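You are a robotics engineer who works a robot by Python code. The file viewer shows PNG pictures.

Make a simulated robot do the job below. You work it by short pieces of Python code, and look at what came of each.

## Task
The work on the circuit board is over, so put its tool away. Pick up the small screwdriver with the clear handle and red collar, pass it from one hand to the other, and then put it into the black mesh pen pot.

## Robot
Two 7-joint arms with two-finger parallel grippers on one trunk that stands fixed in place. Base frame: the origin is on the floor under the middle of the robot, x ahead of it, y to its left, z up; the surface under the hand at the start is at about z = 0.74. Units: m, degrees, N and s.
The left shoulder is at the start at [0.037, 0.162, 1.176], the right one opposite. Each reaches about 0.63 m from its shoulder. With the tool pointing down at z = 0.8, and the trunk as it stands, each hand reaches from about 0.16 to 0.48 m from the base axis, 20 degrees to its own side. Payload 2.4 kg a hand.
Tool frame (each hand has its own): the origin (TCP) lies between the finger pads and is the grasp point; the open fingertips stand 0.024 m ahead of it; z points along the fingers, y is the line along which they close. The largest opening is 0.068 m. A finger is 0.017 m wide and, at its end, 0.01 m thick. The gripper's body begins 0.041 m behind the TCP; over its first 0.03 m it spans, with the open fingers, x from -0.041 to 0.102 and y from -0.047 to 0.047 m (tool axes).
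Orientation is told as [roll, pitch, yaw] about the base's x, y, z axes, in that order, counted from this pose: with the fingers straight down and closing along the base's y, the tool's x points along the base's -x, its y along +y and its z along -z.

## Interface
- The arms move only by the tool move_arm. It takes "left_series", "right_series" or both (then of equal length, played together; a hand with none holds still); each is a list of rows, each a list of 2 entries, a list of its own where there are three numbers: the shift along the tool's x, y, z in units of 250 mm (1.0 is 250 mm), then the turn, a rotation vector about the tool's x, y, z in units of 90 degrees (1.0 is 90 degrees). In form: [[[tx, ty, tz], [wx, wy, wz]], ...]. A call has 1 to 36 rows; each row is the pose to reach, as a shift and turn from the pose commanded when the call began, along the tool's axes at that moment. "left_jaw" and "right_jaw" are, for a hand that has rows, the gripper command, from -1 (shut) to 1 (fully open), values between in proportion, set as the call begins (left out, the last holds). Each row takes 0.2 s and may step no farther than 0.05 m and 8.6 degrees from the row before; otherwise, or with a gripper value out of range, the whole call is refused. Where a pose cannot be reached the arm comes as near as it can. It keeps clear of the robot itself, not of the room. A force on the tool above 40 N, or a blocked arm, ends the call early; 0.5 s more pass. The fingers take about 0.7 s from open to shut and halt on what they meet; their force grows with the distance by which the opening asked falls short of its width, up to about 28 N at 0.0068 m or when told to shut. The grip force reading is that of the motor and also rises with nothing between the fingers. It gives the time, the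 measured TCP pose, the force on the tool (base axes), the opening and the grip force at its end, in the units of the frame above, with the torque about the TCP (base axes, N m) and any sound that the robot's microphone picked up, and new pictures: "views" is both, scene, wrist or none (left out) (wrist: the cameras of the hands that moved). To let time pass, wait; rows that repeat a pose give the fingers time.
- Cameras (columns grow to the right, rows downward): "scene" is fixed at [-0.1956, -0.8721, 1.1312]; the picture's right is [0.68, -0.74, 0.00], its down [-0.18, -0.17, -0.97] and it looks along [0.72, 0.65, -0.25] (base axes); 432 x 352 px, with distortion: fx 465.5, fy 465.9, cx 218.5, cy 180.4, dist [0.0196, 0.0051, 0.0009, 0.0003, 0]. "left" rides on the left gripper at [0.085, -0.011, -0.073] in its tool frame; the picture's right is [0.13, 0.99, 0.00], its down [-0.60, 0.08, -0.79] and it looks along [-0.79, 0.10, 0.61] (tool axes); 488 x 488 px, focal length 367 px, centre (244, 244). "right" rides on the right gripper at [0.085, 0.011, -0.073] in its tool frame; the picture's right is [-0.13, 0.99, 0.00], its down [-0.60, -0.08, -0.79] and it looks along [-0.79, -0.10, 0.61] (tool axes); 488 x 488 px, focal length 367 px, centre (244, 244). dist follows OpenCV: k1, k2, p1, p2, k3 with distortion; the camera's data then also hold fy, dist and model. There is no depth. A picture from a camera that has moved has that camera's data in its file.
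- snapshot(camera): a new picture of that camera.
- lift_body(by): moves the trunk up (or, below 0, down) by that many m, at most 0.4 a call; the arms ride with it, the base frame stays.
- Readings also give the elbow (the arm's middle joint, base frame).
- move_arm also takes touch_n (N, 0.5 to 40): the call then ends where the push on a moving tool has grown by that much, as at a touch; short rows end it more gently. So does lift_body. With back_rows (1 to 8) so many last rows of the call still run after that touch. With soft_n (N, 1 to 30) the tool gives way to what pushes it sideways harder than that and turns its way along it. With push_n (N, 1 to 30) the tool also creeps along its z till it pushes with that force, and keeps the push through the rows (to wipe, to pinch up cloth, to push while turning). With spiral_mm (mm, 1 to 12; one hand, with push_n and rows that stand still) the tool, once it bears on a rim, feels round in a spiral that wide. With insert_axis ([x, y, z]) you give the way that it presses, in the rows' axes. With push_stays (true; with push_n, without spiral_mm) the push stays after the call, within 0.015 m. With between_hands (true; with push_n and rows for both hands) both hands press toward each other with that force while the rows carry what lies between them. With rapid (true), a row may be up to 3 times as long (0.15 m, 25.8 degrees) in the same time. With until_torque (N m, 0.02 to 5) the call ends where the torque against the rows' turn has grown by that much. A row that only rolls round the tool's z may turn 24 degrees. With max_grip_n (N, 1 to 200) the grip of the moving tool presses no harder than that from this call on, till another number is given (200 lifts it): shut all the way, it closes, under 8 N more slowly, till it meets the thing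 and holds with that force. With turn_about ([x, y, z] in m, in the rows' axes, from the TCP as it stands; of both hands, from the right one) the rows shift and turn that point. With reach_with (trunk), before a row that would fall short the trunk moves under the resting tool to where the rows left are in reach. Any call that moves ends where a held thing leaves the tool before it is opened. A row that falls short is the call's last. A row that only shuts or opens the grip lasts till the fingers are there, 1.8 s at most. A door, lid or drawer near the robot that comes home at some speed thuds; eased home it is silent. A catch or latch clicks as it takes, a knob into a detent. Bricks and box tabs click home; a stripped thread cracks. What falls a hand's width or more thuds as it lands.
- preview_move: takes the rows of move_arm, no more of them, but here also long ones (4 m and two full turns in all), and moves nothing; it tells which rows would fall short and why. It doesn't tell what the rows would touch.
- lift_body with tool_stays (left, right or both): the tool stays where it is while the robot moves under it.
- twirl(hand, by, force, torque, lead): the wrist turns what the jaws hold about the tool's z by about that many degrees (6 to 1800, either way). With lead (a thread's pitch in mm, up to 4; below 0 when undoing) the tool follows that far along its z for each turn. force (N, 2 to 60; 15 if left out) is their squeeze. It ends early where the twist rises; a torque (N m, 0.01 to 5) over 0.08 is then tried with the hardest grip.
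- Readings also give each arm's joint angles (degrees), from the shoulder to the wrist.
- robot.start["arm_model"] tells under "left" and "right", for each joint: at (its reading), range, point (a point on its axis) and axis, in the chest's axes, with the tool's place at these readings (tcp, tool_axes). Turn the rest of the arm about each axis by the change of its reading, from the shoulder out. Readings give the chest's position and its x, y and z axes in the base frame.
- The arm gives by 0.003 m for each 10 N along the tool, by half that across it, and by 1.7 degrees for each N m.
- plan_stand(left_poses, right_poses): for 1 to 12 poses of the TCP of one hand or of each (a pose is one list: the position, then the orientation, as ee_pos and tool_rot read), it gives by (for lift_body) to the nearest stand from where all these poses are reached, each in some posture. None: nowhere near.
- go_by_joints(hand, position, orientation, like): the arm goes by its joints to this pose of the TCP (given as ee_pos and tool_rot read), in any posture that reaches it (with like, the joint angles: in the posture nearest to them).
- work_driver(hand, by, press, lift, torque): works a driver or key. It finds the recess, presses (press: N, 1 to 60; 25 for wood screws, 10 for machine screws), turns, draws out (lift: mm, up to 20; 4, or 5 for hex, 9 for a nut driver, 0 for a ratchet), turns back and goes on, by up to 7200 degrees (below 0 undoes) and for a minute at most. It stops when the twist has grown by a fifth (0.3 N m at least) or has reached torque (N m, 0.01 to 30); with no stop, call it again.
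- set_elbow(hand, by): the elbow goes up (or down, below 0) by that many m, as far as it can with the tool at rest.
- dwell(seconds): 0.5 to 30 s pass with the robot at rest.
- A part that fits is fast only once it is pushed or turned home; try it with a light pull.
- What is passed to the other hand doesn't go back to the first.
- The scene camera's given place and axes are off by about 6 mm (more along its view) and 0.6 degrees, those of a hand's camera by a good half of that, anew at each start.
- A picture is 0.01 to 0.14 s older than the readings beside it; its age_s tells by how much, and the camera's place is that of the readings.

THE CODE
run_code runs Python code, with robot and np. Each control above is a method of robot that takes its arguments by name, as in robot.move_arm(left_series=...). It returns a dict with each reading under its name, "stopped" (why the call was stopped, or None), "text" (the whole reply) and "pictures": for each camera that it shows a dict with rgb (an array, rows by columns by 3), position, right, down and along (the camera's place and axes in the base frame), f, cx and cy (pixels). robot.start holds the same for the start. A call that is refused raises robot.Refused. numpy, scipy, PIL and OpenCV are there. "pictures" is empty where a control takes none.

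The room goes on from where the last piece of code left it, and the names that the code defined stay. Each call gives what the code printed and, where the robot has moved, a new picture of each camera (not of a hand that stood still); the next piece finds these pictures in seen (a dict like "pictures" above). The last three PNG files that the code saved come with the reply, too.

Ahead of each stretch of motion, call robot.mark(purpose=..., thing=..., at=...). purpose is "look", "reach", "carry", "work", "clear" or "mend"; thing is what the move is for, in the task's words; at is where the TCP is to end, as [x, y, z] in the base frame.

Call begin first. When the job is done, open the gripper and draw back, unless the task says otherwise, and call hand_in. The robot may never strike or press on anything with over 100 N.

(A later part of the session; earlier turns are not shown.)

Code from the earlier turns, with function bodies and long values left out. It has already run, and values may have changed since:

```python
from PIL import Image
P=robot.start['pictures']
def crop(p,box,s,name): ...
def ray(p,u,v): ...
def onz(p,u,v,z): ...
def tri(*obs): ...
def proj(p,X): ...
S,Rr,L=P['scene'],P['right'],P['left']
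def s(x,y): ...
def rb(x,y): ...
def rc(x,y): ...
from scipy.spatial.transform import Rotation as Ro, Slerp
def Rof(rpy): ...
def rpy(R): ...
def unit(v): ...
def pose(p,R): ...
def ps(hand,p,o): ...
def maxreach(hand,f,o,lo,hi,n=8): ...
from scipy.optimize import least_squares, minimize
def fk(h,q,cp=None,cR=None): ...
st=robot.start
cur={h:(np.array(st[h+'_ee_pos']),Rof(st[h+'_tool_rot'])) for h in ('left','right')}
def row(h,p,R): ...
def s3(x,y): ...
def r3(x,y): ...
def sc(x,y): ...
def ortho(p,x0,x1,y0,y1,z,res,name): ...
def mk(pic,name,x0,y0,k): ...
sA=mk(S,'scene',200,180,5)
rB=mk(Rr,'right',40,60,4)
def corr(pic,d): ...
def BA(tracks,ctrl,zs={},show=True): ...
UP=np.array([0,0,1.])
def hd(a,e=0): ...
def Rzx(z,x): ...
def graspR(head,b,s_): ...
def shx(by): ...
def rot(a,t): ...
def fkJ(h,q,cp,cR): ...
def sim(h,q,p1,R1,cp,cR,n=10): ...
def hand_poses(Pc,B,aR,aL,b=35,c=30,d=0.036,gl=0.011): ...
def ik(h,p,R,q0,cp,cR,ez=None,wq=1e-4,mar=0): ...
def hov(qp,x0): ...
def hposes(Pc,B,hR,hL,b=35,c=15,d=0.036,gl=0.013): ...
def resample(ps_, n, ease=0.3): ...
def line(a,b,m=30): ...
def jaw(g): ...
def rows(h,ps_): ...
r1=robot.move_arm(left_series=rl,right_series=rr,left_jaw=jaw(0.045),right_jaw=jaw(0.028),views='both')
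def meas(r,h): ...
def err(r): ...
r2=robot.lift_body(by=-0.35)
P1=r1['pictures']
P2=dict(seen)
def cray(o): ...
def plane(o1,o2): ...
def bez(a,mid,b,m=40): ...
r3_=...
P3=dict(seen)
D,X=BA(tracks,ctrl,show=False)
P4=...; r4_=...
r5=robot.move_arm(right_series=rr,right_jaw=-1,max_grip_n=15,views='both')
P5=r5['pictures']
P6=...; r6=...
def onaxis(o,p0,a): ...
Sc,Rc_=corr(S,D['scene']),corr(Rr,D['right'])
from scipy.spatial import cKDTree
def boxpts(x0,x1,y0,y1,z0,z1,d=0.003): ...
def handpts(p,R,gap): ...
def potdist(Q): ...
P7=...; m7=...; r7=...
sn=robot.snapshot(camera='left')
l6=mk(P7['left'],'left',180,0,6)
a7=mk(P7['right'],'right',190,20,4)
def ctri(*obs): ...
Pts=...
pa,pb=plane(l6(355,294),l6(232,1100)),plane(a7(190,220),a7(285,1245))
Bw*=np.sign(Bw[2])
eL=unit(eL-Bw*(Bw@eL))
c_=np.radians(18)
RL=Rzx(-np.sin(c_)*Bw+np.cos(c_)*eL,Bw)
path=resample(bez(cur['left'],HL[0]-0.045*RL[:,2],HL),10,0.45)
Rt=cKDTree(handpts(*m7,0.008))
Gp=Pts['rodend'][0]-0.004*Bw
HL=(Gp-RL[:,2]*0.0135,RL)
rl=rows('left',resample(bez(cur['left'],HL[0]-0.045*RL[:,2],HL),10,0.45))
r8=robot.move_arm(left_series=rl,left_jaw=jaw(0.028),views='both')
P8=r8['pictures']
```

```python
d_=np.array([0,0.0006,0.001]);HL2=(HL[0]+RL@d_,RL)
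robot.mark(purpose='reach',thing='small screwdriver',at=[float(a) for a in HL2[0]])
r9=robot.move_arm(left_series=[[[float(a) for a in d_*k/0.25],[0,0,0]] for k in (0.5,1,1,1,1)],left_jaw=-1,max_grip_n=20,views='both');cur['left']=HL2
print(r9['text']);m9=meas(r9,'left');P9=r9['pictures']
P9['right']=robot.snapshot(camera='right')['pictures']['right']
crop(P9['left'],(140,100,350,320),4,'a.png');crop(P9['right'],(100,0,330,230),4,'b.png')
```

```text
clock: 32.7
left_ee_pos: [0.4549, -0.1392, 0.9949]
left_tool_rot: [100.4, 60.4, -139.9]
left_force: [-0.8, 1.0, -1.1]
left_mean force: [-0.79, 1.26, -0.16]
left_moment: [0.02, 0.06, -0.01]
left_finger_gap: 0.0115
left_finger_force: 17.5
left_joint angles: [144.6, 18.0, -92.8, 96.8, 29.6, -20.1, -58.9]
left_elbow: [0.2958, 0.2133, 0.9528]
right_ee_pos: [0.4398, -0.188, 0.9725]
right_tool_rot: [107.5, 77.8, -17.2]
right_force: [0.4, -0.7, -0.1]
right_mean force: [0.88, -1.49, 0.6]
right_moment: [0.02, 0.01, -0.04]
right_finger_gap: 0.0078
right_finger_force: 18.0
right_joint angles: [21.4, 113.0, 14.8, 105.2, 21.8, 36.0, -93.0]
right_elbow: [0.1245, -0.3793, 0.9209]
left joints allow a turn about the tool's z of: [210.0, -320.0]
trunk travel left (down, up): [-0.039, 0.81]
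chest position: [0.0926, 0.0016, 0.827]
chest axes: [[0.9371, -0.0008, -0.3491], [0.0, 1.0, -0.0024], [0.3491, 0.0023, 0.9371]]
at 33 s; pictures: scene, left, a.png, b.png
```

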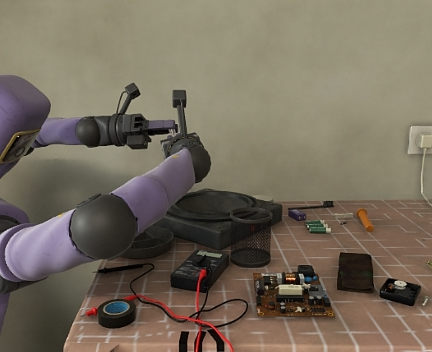

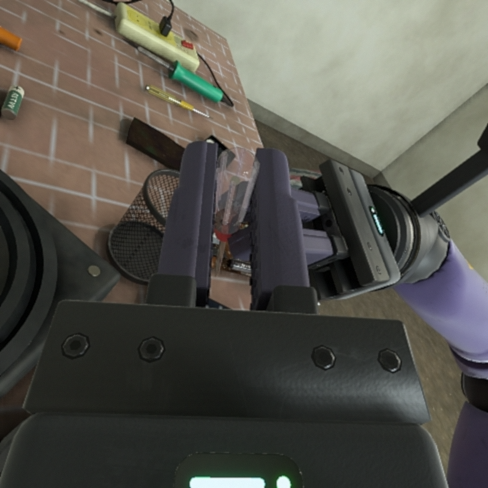

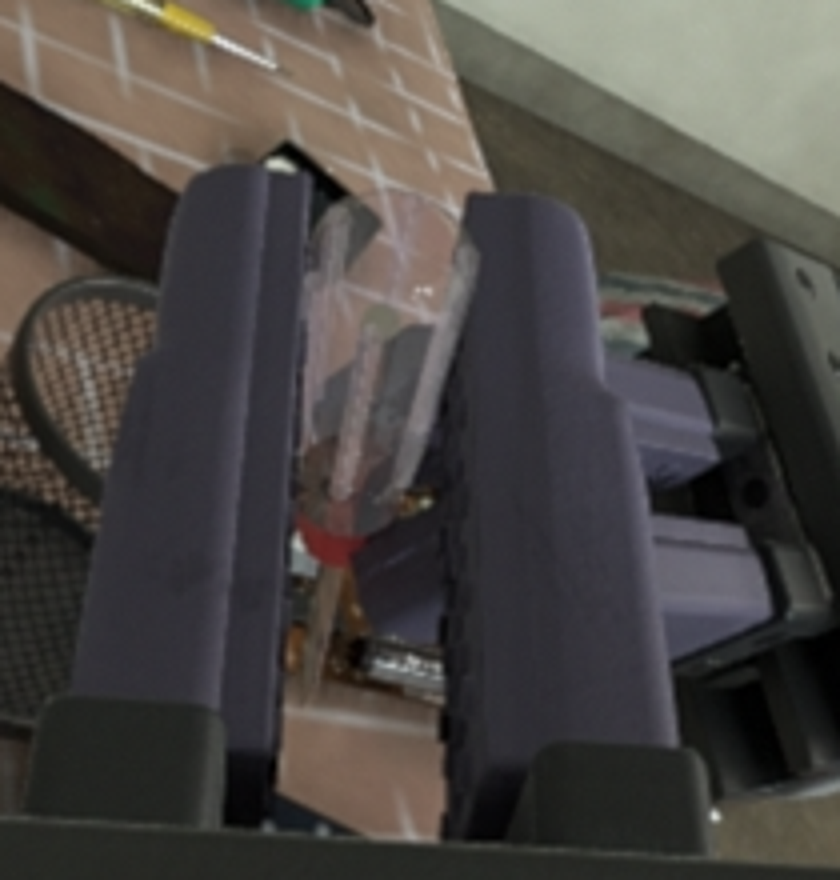

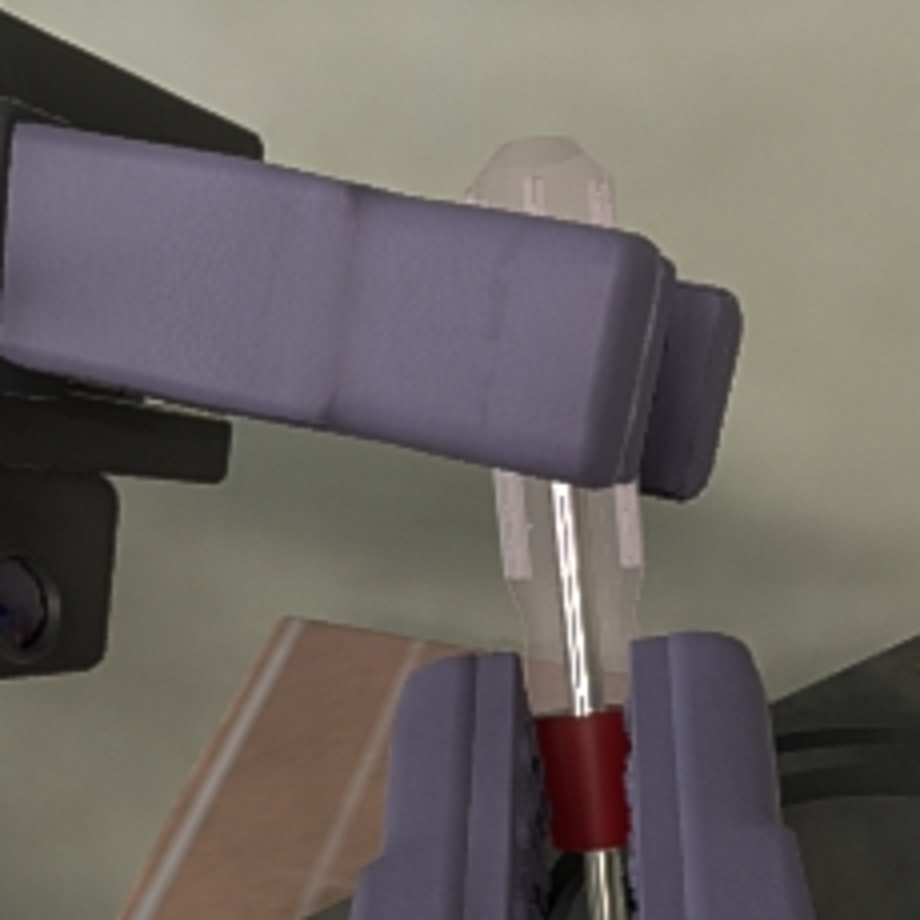

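```python
park=(np.array([0.43,-0.47,0.99]),Rzx(hd(20,3),UP))
p0,Rc0=cur['right'];back=(p0-0.03*Rc0[:,2],Rc0)
def bez3(a,m1,m2,b,m=60,t0=0.0):
    sl=Slerp([0,1],Ro.from_matrix(np.array([a[1],b[1]])));out=[]
    for t in np.linspace(0,1,m):
        u=np.clip((t-t0)/(1-t0),0,1)
        out.append(((1-t)**3*a[0]+3*t*(1-t)**2*np.array(m1)+3*t*t*(1-t)*np.array(m2)+t**3*b[0],sl(u).as_matrix()))
    return out
path=[cur['right']]+resample(bez3(cur['right'],p0-0.07*Rc0[:,2],[0.41,-0.35,0.99],park,t0=0.1),16,0.35)
Lt=cKDTree(handpts(*m9,0.0115));St=cKDTree(np.array([Gp+k*Bw for k in np.linspace(-0.12,0.016,60)]))
dl=[Lt.query(handpts(*a,0.036)[::3])[0].min().round(3) for a in path];ds=[St.query(handpts(*a,0.036))[0].min().round(3) for a in path];dp=[potdist(handpts(*a,0.036)).round(3) for a in path]
print(np.array(dl),np.array(ds),min(dp))
rr=rows('right',path);t=robot.preview_move(right_series=rr)['text'];print(t)
if t.startswith('every') and min(dl)>0.006 and min(ds)>0.012:
    robot.mark(purpose='clear',thing='small screwdriver',at=[float(a) for a in park[0]])
    r10=robot.move_arm(right_series=rr,right_jaw=jaw(0.036),views='both');cur['right']=park
    print(r10['text']);P10=r10['pictures'];P10['left']=robot.snapshot(camera='left')['pictures']['left']
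    crop(P10['left'],(90,100,350,320),4,'a.png');crop(P10['scene'],(110,80,290,280),5,'b.png')
```

```text
[0.018 0.023 0.03  0.039 0.051 0.066 0.085 0.105 0.127 0.149 0.173 0.196 0.216 0.234 0.248 0.259 0.267] [0.017 0.018 0.02  0.026 0.036 0.05  0.066 0.084 0.104 0.124 0.144 0.166 0.185 0.201 0.215 0.225 0.232] 0.11
right 17 rows, max step 0.0245 3.8
every row is in reach
clock: 37.7
left_ee_pos: [0.4551, -0.1396, 0.9951]
left_tool_rot: [100.5, 60.4, -139.8]
left_force: [0.1, 0.7, -0.6]
left_moment: [-0.02, -0.02, 0.02]
left_finger_gap: 0.0115
left_finger_force: 17.9
left_joint angles: [144.4, 18.0, -92.7, 96.7, 29.4, -20.2, -58.9]
left_elbow: [0.2958, 0.2133, 0.9528]
right_ee_pos: [0.4283, -0.4696, 0.9921]
right_tool_rot: [172.7, 86.8, 12.8]
right_force: [0.2, 0.1, 0.1]
right_moment: [-0.01, -0.01, -0.01]
right_finger_gap: 0.0354
right_finger_force: 0.1
right_joint angles: [30.6, 115.0, -10.7, 54.9, 14.8, 57.6, -75.5]
right_elbow: [0.1076, -0.3821, 0.9184]
right joints allow a turn about the tool's z of: [260.0, -110.0]
trunk travel left (down, up): [-0.039, 0.81]
chest position: [0.0925, 0.0012, 0.8272]
chest axes: [[0.9372, -0.0006, -0.3487], [0.0, 1.0, -0.0018], [0.3487, 0.0017, 0.9372]]
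at 38 s; pictures: scene, right, a.png, b.png
```

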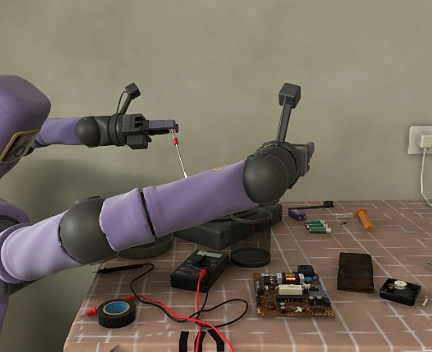

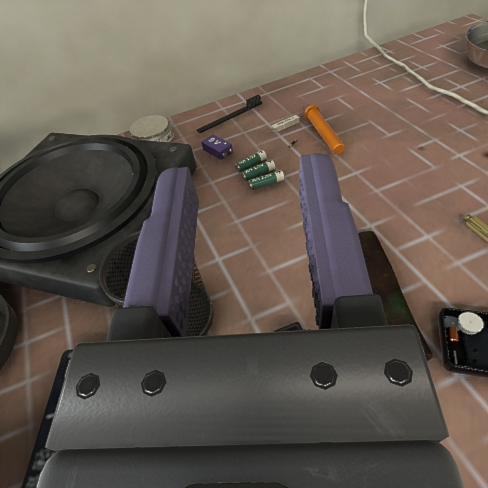

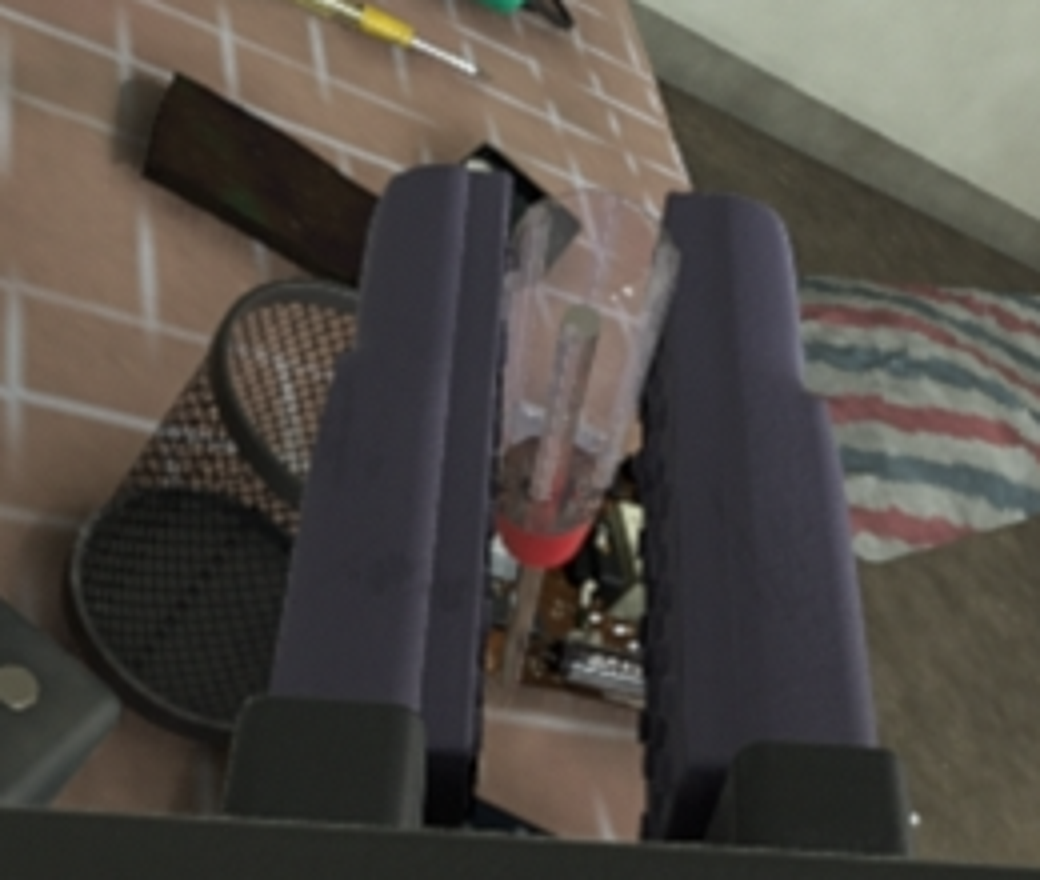

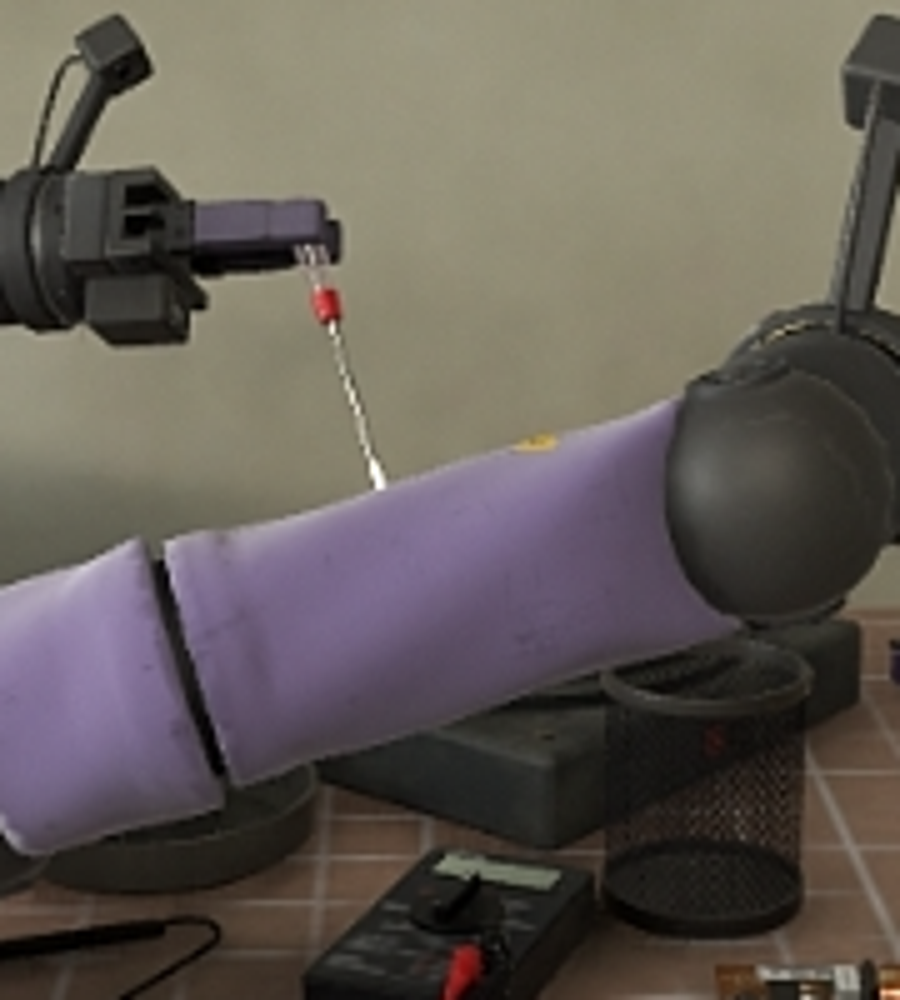

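```python
l4a=mk(P7['left'],'left',100,60,4);l4b=mk(P10['left'],'left',90,100,4);l5=mk(P8['left'],'left',140,100,5)
rim=[rB(809,500),rB(1045,505),rB(926,419),rB(926,597),sA(153,172),sA(361,175),sA(256,141),sA(256,204),l4a(262,283),l4a(465,455),l4a(400,350),l4a(400,497),l4a(300,435),l4b(300,285),l4b(222,370),l4b(270,460)]
def rres(v):
    out=[]
    for o in rim:
        c,d=cray(o);q=c+d*(v[2]-c[2])/d[2];out.append((np.linalg.norm(q[:2]-v[:2])-v[3])*(0.4 if o[0]=='scene' else 1))
    return np.array(out)
so=least_squares(rres,[0.5,-0.333,0.835,0.04]);print(so.x,so.fun*1e3)
potc=so.x[:2];rimz=so.x[2]
tipd=np.array([-np.cos(c_),0,np.sin(c_)]);GL=np.array([0,0,0.0145]);tipL=GL+0.119*tipd
m10=meas(r10,'left');print([(proj(Sc,m10[0]+m10[1]@(GL+k*tipd))+.5-[110,80])*5 for k in (0,0.0355,0.119)])
Rp=Rzx(hd(-58,0),UP);fin=np.r_[potc,0.856]-hd(-57)*0.039
hover=(fin-Rp@tipd*0.12,Rp)
path=resample(bez(cur['left'],hover[0]+[-0.005,0.03,0.03],hover),14,0.35)
print(np.array([p+R@tipL for p,R in path]),hover[0],fin)
print(robot.preview_move(left_series=rows('left',path+resample(line(hover,(fin,Rp)),12,0)+[(fin-[0,0,.008],Rp)]))['text'])
```

```text
[ 0.5011 -0.3343  0.8367  0.0397] [-2.0181  0.5902  0.7954 -0.0798  0.3134  0.8227 -2.1303  1.0673  0.8367 -0.2058  0.5895  1.147  -3.2129 -0.1977  0.8693  0.857 ]
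[array([307.4572, 229.6919]), array([329.6616, 305.0805]), array([383.9107, 489.3664])]
[[ 0.4386 -0.2242  0.9008]
 [ 0.4404 -0.231   0.8997]
 [ 0.4429 -0.2399  0.8981]
 [ 0.4463 -0.2508  0.8958]
 [ 0.4507 -0.263   0.8926]
 [ 0.4554 -0.2745  0.8888]
 [ 0.4603 -0.2846  0.8847]
 [ 0.4653 -0.2932  0.8801]
 [ 0.4705 -0.3004  0.8751]
 [ 0.4754 -0.3058  0.8701]
 [ 0.4796 -0.3094  0.8657]
 [ 0.483  -0.3116  0.8619]
 [ 0.4856 -0.3129  0.859 ]
 [ 0.4874 -0.3137  0.857 ]] [ 0.4602 -0.2702  0.9701] [ 0.4799 -0.3016  0.856 ]
left 27 rows, max step 0.0154 2.9
every row is in reach
at 38 s; pictures: scene
```

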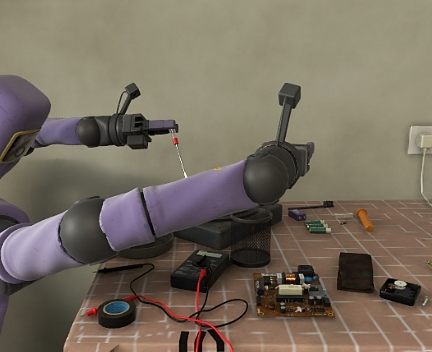

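```python
hover=(fin-Rp@tipd*0.118+0.005*hd(-57),Rp)
path=resample(bez(cur['left'],hover[0]+[-0.005,0.03,0.03],hover),14,0.35)
t=robot.preview_move(left_series=rows('left',path+resample(line(hover,(fin,Rp)),12,0)))['text'];print(t)
if t.startswith('every'):
    robot.mark(purpose='carry',thing='small screwdriver into the black mesh pen pot',at=[float(a) for a in hover[0]])
    r11=robot.move_arm(left_series=rows('left',path),views='both');cur['left']=hover
    print(r11['text']);err(r11);m11=meas(r11,'left');P11=r11['pictures'];P11['right']=robot.snapshot(camera='right')['pictures']['right']
    tp=m11[0]+m11[1]@tipL;print(tp,(proj(corr(P11['right'],D['right']),tp)+.5-[0,100])*4,(proj(corr(P11['left'],D['left']),tp)+.5-[120,100])*4)
    crop(P11['left'],(120,100,350,320),4,'a.png');crop(P11['right'],(0,100,250,350),4,'b.png')
```

```text
left 26 rows, max step 0.0161 3.0
every row is in reach
left 14 rows, max step 0.0161 3.0
clock: 41.7
left_ee_pos: [0.4656, -0.2738, 0.9679]
left_tool_rot: [51.7, 89.9, 173.7]
left_force: [-0.2, 0.9, 0.1]
left_moment: [0.01, 0.0, 0.0]
left_finger_gap: 0.0115
left_finger_force: 17.3
left_joint angles: [153.3, -17.9, -110.7, 59.8, 31.5, -10.7, -68.9]
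left_elbow: [0.2692, 0.0642, 0.966]
right_ee_pos: [0.4286, -0.4699, 0.992]
right_tool_rot: [173.0, 86.9, 13.2]
right_force: [0.0, -0.7, -0.2]
right_moment: [0.02, 0.0, -0.05]
right_finger_gap: 0.0354
right_finger_force: 0.1
right_joint angles: [30.6, 115.0, -10.8, 55.0, 14.8, 57.5, -75.4]
right_elbow: [0.1076, -0.3821, 0.9184]
left joints allow a turn about the tool's z of: [60.0, -320.0]
trunk travel left (down, up): [-0.039, 0.81]
chest position: [0.0924, 0.002, 0.8268]
chest axes: [[0.9372, -0.0003, -0.3489], [0.0, 1.0, -0.0009], [0.3489, 0.0009, 0.9372]]
left meas-cmd mm [ 2.343   1.098  -0.3247] [ 0.011   0.0994 -0.    ] meas-fk [11.3875  2.0261 -6.4271] ext 0.425
right meas-cmd mm [-1.4  0.1  2. ] [-0.3282 -0.202   0.1901] meas-fk [10.9473  3.114  -3.8419] ext 0.4323
[ 0.4926 -0.3173  0.8547] [466.8525 616.0851] [383.9442 695.316 ]
at 42 s; pictures: scene, left, a.png, b.png
```

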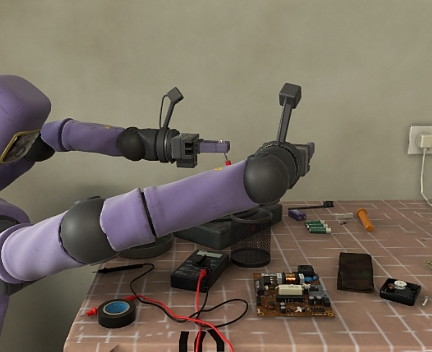

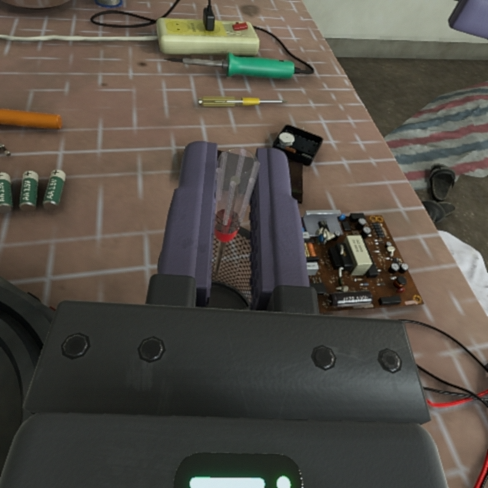

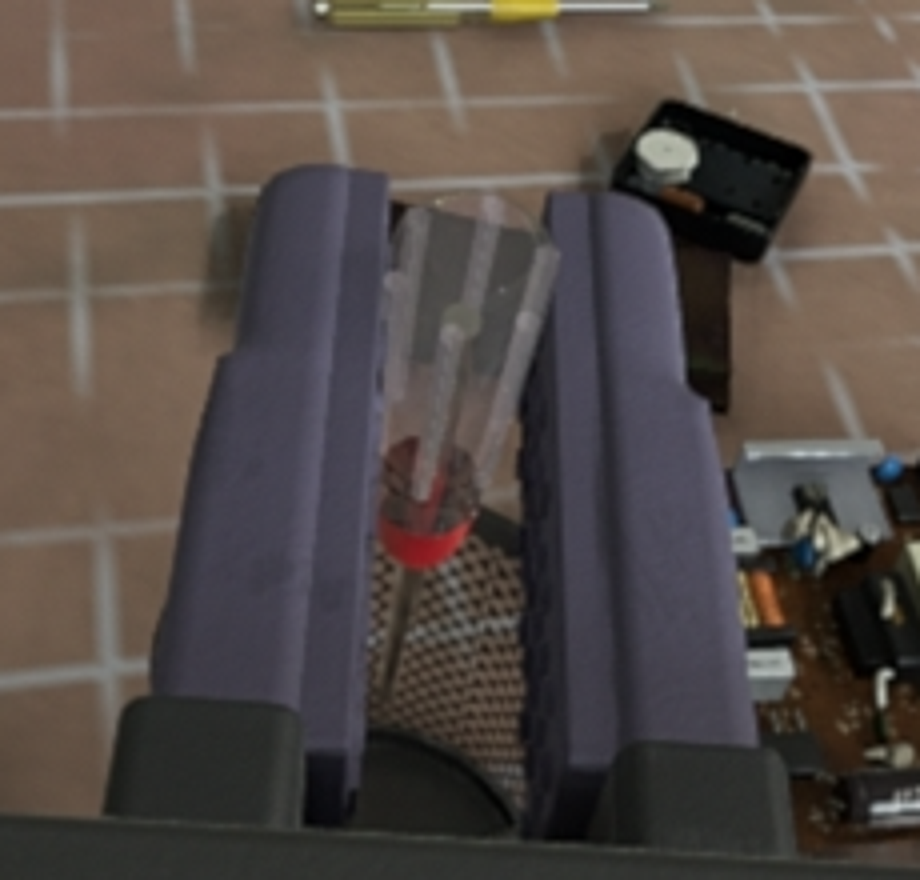

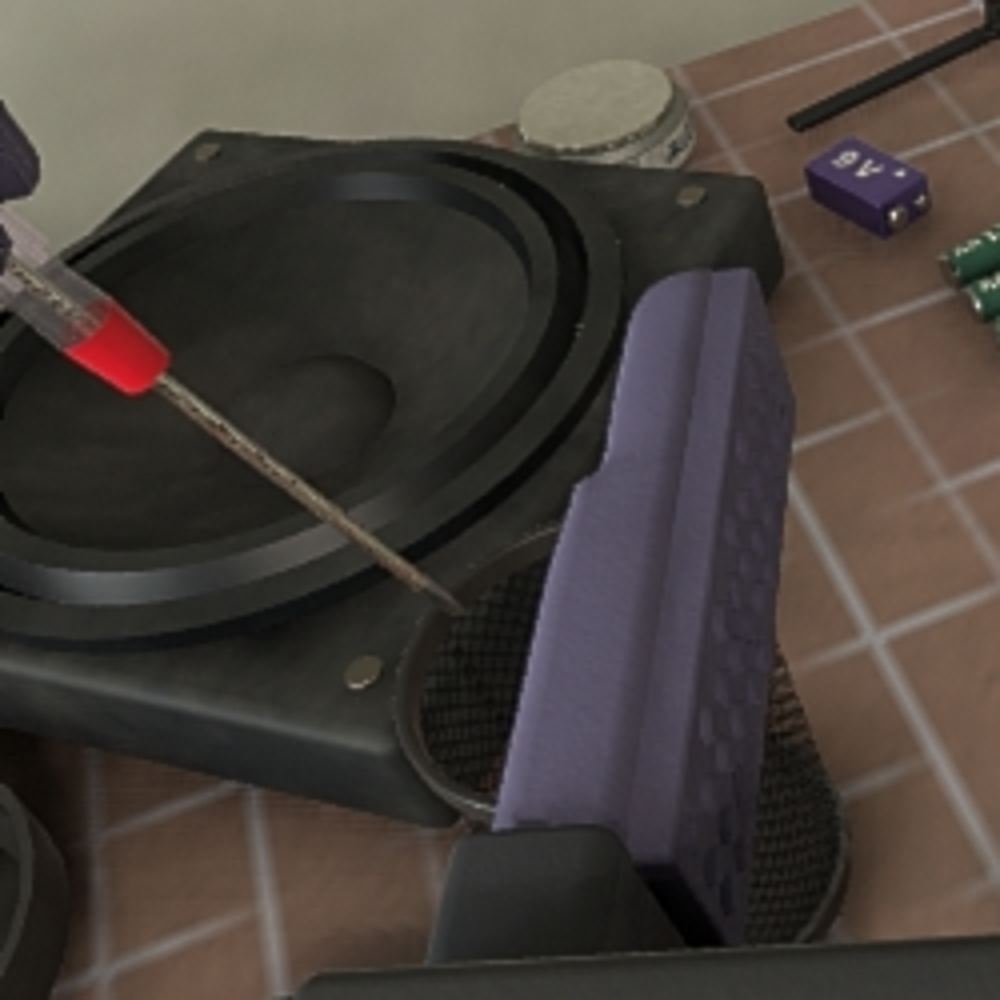

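```python
path=resample(line(hover,(fin+[0,0,0.005],Rp)),12,0)+[(fin+[0,0,k],Rp) for k in (0.003,0.0015,0,-0.0015,-0.003,-0.0045)]
rl=rows('left',path);t=robot.preview_move(left_series=rl)['text'];print(t)
if t.startswith('every'):
    robot.mark(purpose='carry',thing='small screwdriver into the black mesh pen pot',at=[float(a) for a in fin])
    r12=robot.move_arm(left_series=rl,touch_n=2,views='both')
    print(r12['text']);m12=meas(r12,'left');P12=r12['pictures'];P12['right']=robot.snapshot(camera='right')['pictures']['right']
    print('tip',m12[0]+m12[1]@tipL)
    crop(P12['left'],(90,60,390,320),4,'a.png');crop(P12['right'],(0,150,250,350),4,'b.png');crop(P12['scene'],(200,190,300,280),9,'c.png')
```

```text
left 18 rows, max step 0.0093 0.0
every row is in reach
clock: 47.5
left_ee_pos: [0.4824, -0.2991, 0.8572]
left_tool_rot: [86.3, 90.0, -151.6]
left_force: [-0.6, 0.6, 1.1]
left_moment: [-0.06, 0.04, -0.04]
left_finger_gap: 0.0115
left_finger_force: 18.0
left_joint angles: [125.7, -21.8, -101.2, 57.1, 3.7, -19.3, -71.5]
left_elbow: [0.3059, 0.0513, 0.8724]
right_ee_pos: [0.4286, -0.4699, 0.992]
right_tool_rot: [173.0, 86.9, 13.2]
right_force: [0.3, 0.1, -0.4]
right_moment: [0.03, -0.01, 0.0]
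right_finger_gap: 0.0354
right_finger_force: 0.1
right_joint angles: [30.6, 115.0, -10.7, 55.0, 14.8, 57.5, -75.4]
right_elbow: [0.1076, -0.3821, 0.9184]
left joints allow a turn about the tool's z of: [10.0, -300.0]
trunk travel left (down, up): [-0.04, 0.81]
chest position: [0.0923, 0.002, 0.8269]
chest axes: [[0.9372, -0.0003, -0.3488], [0.0, 1.0, -0.0009], [0.3488, 0.0009, 0.9372]]
stopped in row 16 (left hand): the force on the tool changed by as much as was asked; the commanded pose now lies on the row's line, as far along as the tool got
tip [ 0.5096 -0.3425  0.744 ]
at 47 s; pictures: scene, left, a.png, b.png, c.png
```

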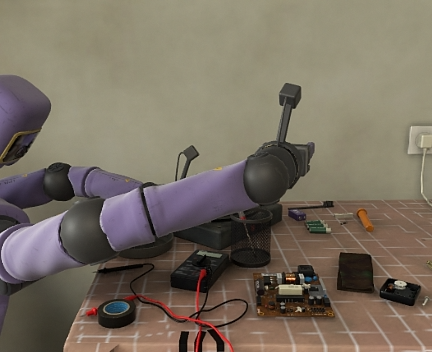

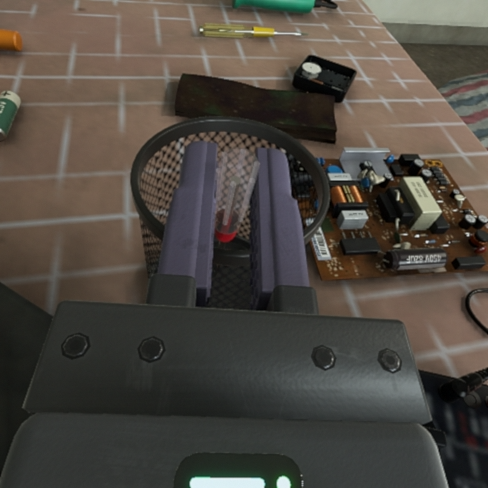

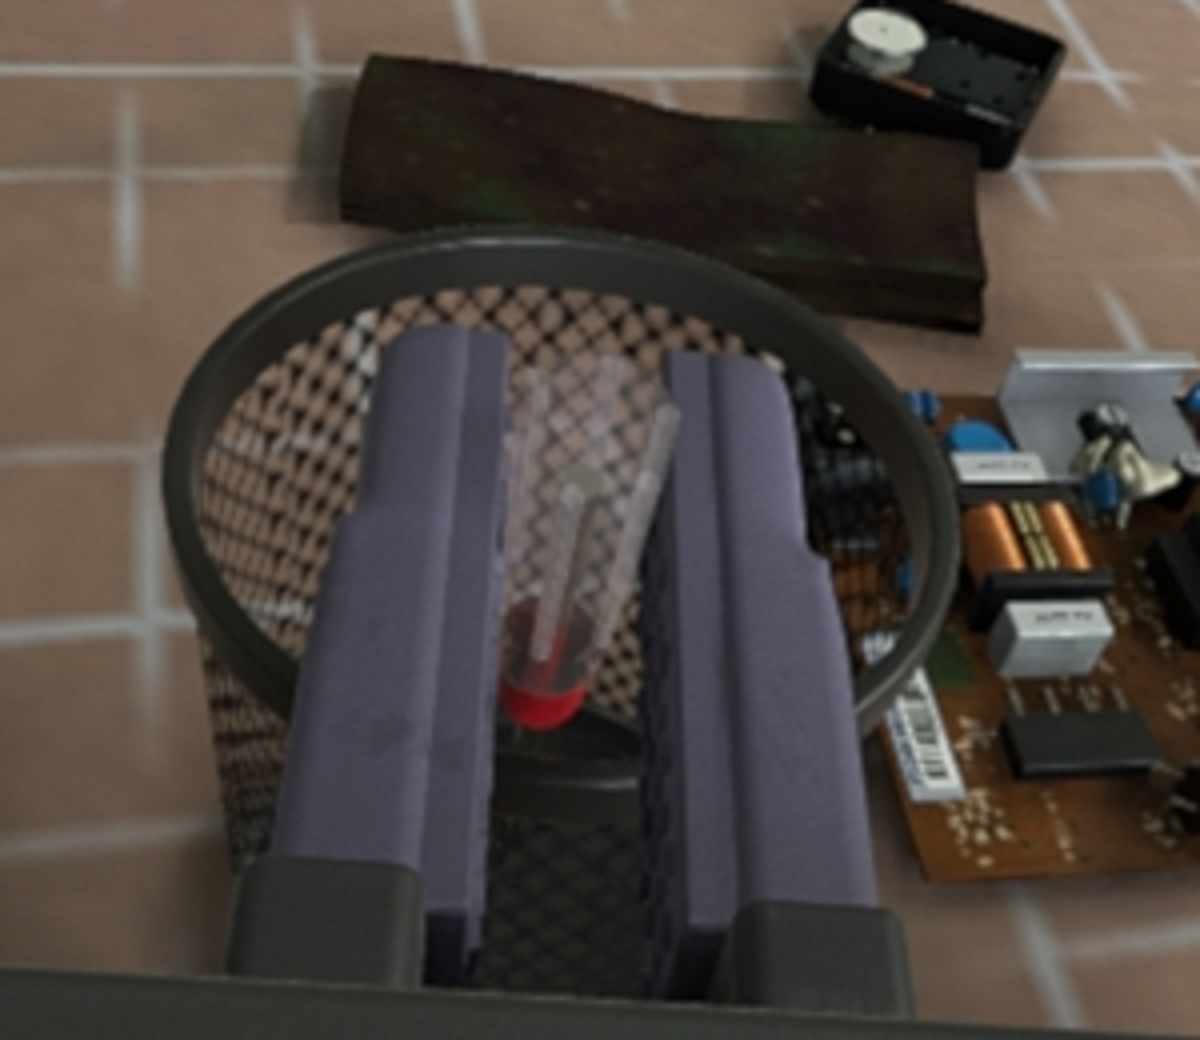

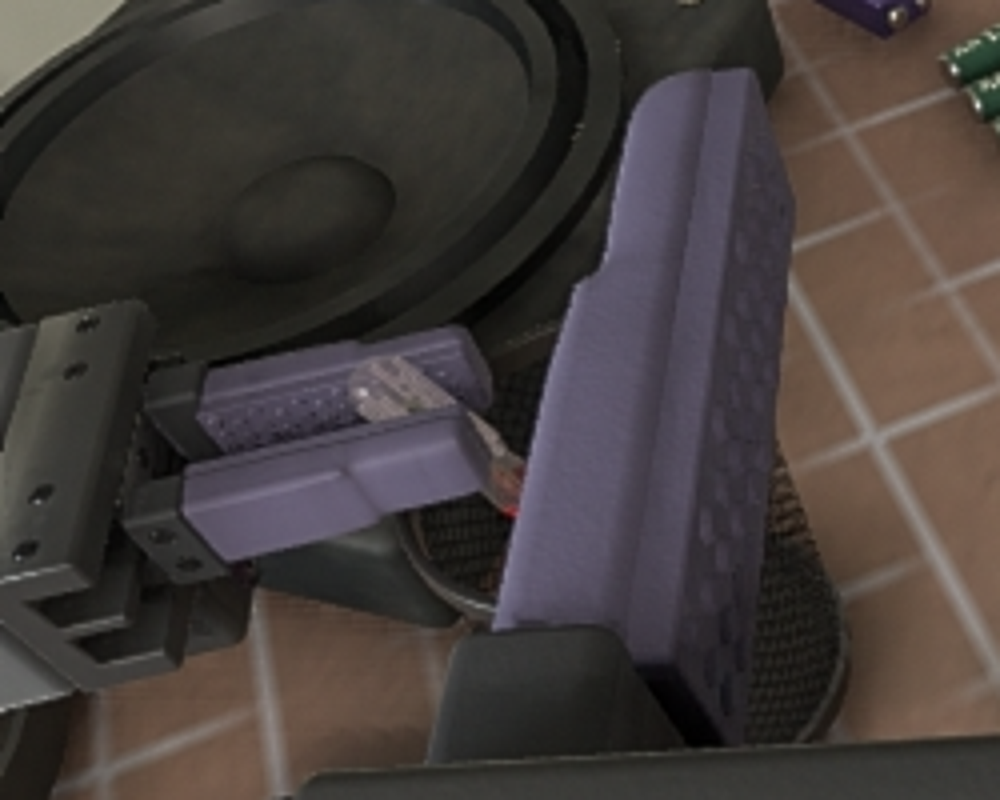

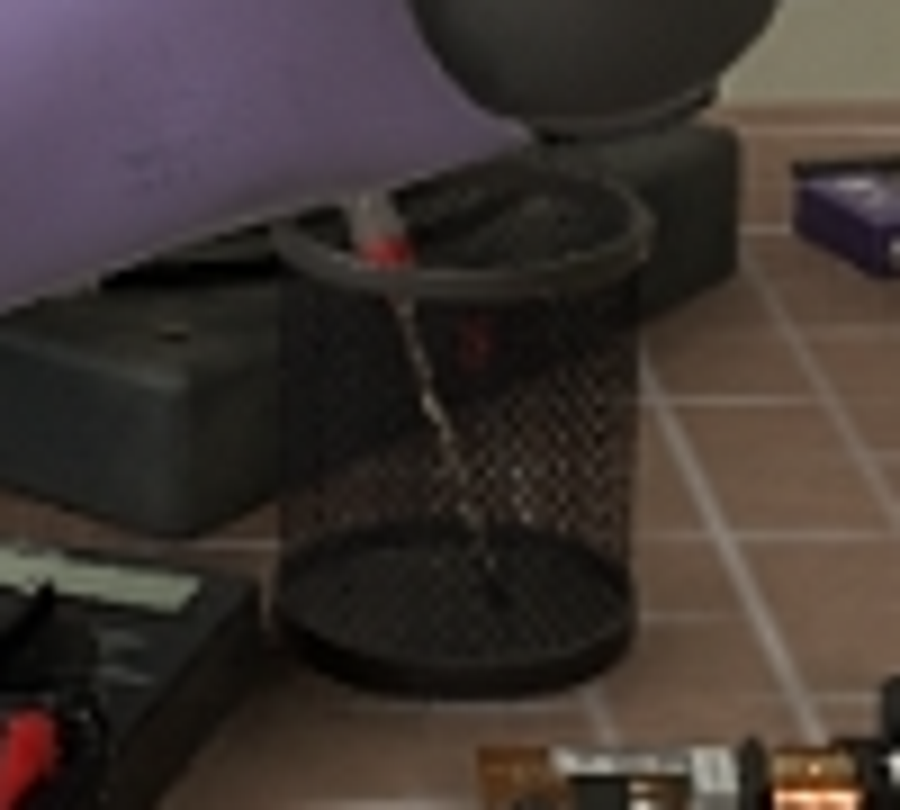

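```python
cur['left']=(m12[0],Rp)
away=(m12[0]-0.14*hd(-62)+[0,0,0.11],Rp)
path=[cur['left']]+resample(bez(cur['left'],m12[0]-0.03*hd(-58)+[0,0,0.07],away),12,0.4)
rl=rows('left',path);t=robot.preview_move(left_series=rl)['text'];print(t)
if t.startswith('every'):
    robot.mark(purpose='clear',thing='small screwdriver in the black mesh pen pot',at=[float(a) for a in away[0]])
    r13=robot.move_arm(left_series=rl,left_jaw=1,views='both');cur['left']=away
    print(r13['text']);P13=r13['pictures'];P13['right']=robot.snapshot(camera='right')['pictures']['right']
    crop(P13['left'],(120,60,420,320),4,'a.png');crop(P13['scene'],(200,190,300,280),9,'c.png')
    Image.fromarray(np.vstack([S['rgb'][170:,50:],P13['scene']['rgb'][170:,50:]])).resize((382*3,364*3),Image.BICUBIC).save('b.png')
```

```text
left 13 rows, max step 0.0218 0.0
every row is in reach
clock: 51.1
left_ee_pos: [0.4159, -0.1755, 0.9654]
left_tool_rot: [-13.6, 89.9, 108.6]
left_force: [1.0, 0.7, -0.4]
left_moment: [-0.03, -0.05, 0.02]
left_finger_gap: 0.068
left_finger_force: 0.0
left_joint angles: [155.1, 10.7, -101.2, 102.9, 24.5, -27.6, -69.5]
left_elbow: [0.2746, 0.1823, 0.987]
right_ee_pos: [0.4287, -0.4698, 0.9918]
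right_tool_rot: [173.0, 87.0, 13.3]
right_force: [0.4, 0.1, -0.6]
right_moment: [0.05, 0.0, 0.0]
right_finger_gap: 0.0354
right_finger_force: 0.1
right_joint angles: [30.4, 114.9, -10.6, 54.8, 14.9, 57.6, -75.5]
right_elbow: [0.1076, -0.3821, 0.9184]
left joints allow a turn about the tool's z of: [140.0, -340.0]
trunk travel left (down, up): [-0.04, 0.81]
chest position: [0.0922, 0.0025, 0.8268]
chest axes: [[0.9372, -0.0005, -0.3487], [0.0, 1.0, -0.0015], [0.3487, 0.0014, 0.9372]]
at 51 s; pictures: scene, left, a.png, c.png, b.png
```

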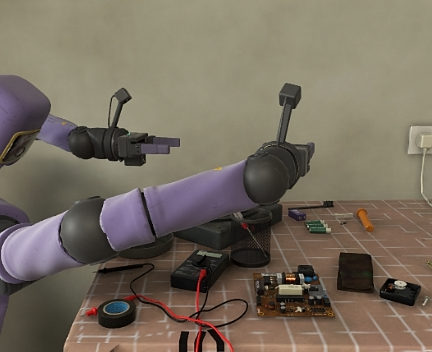

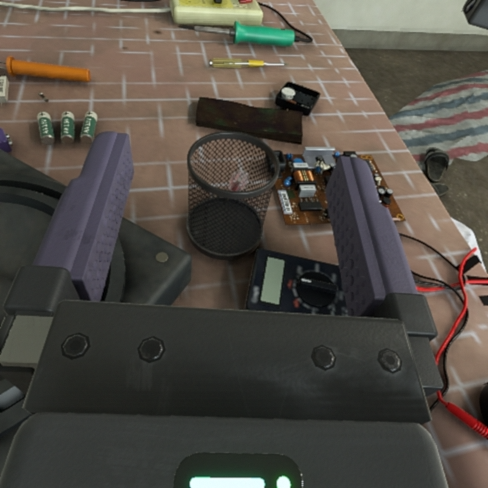

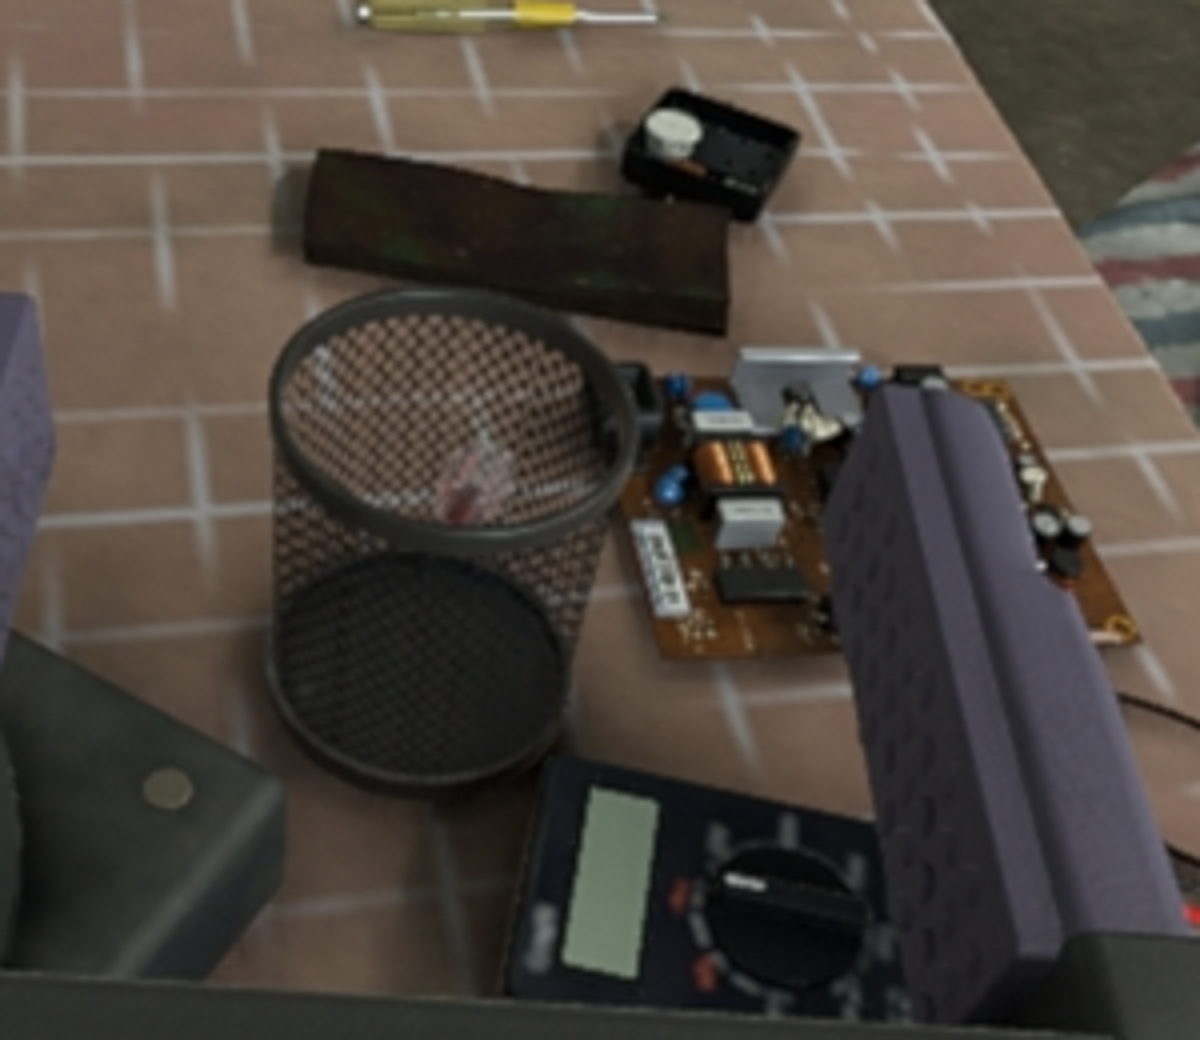

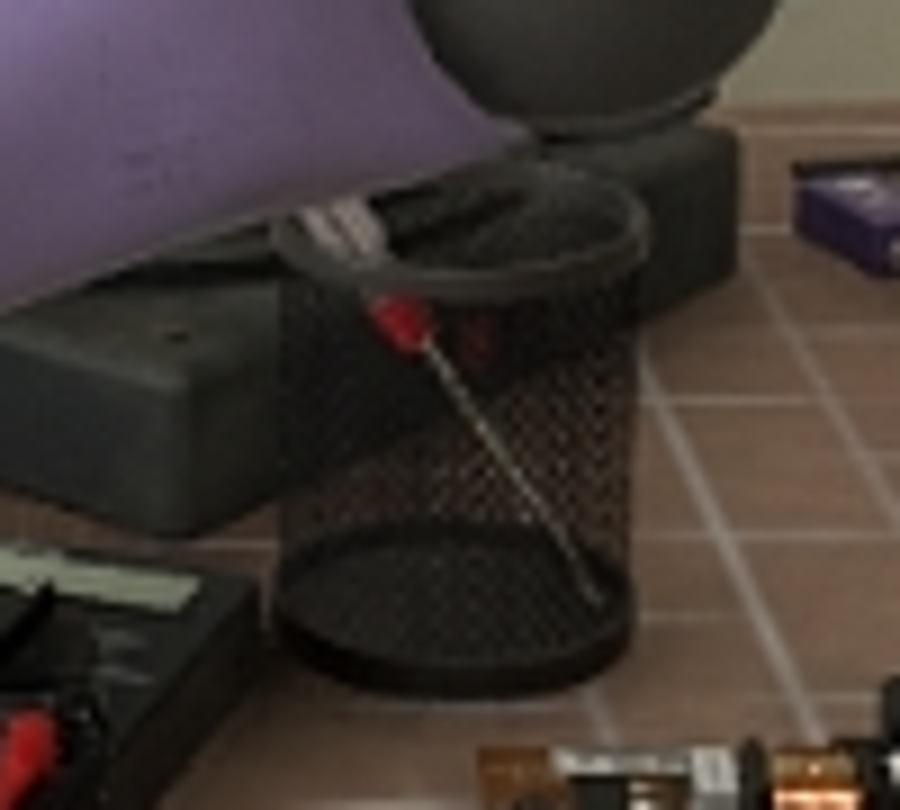

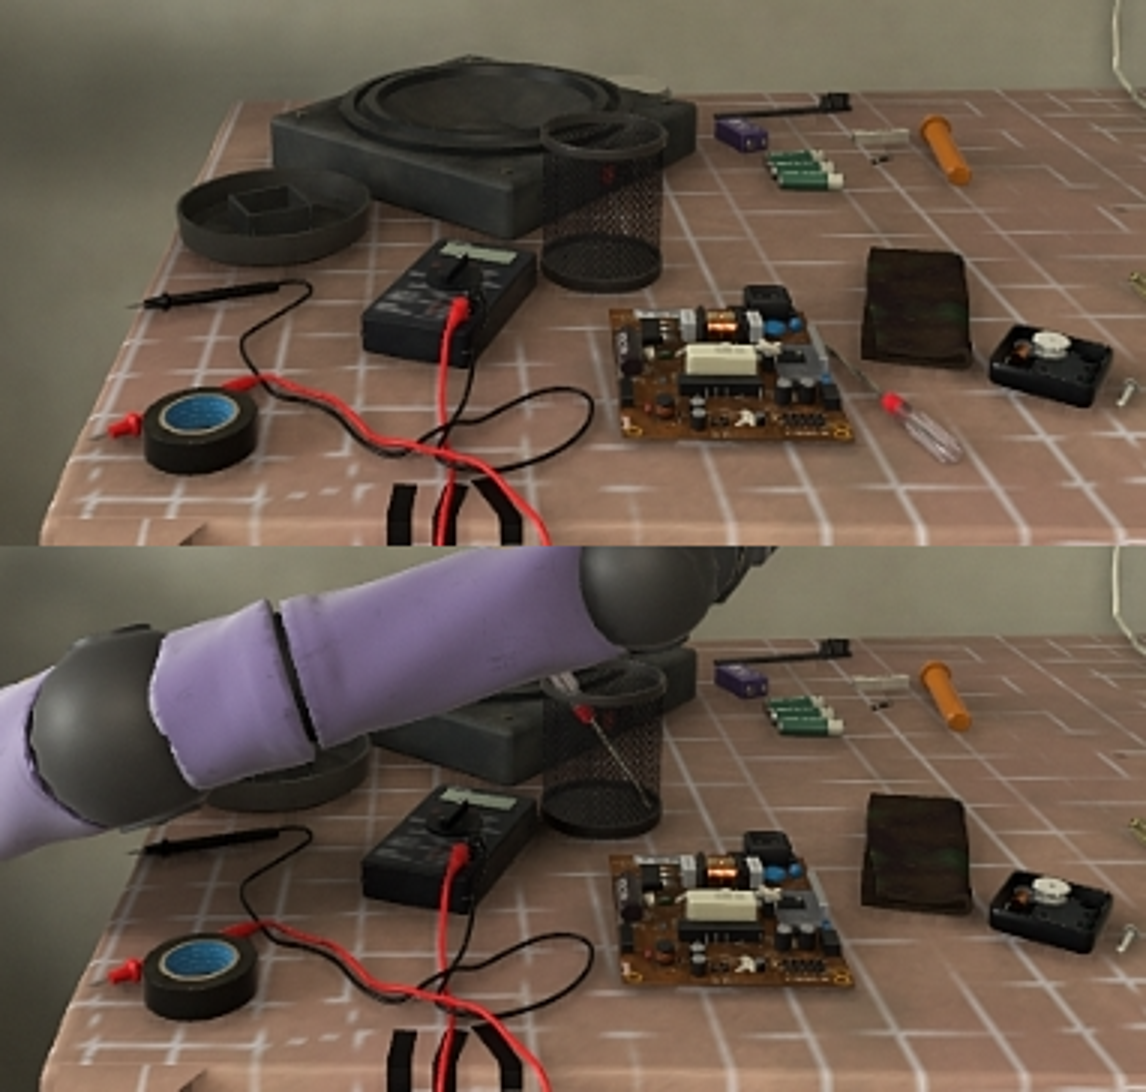

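Request:
hand_in()

```text
Handed in.
```

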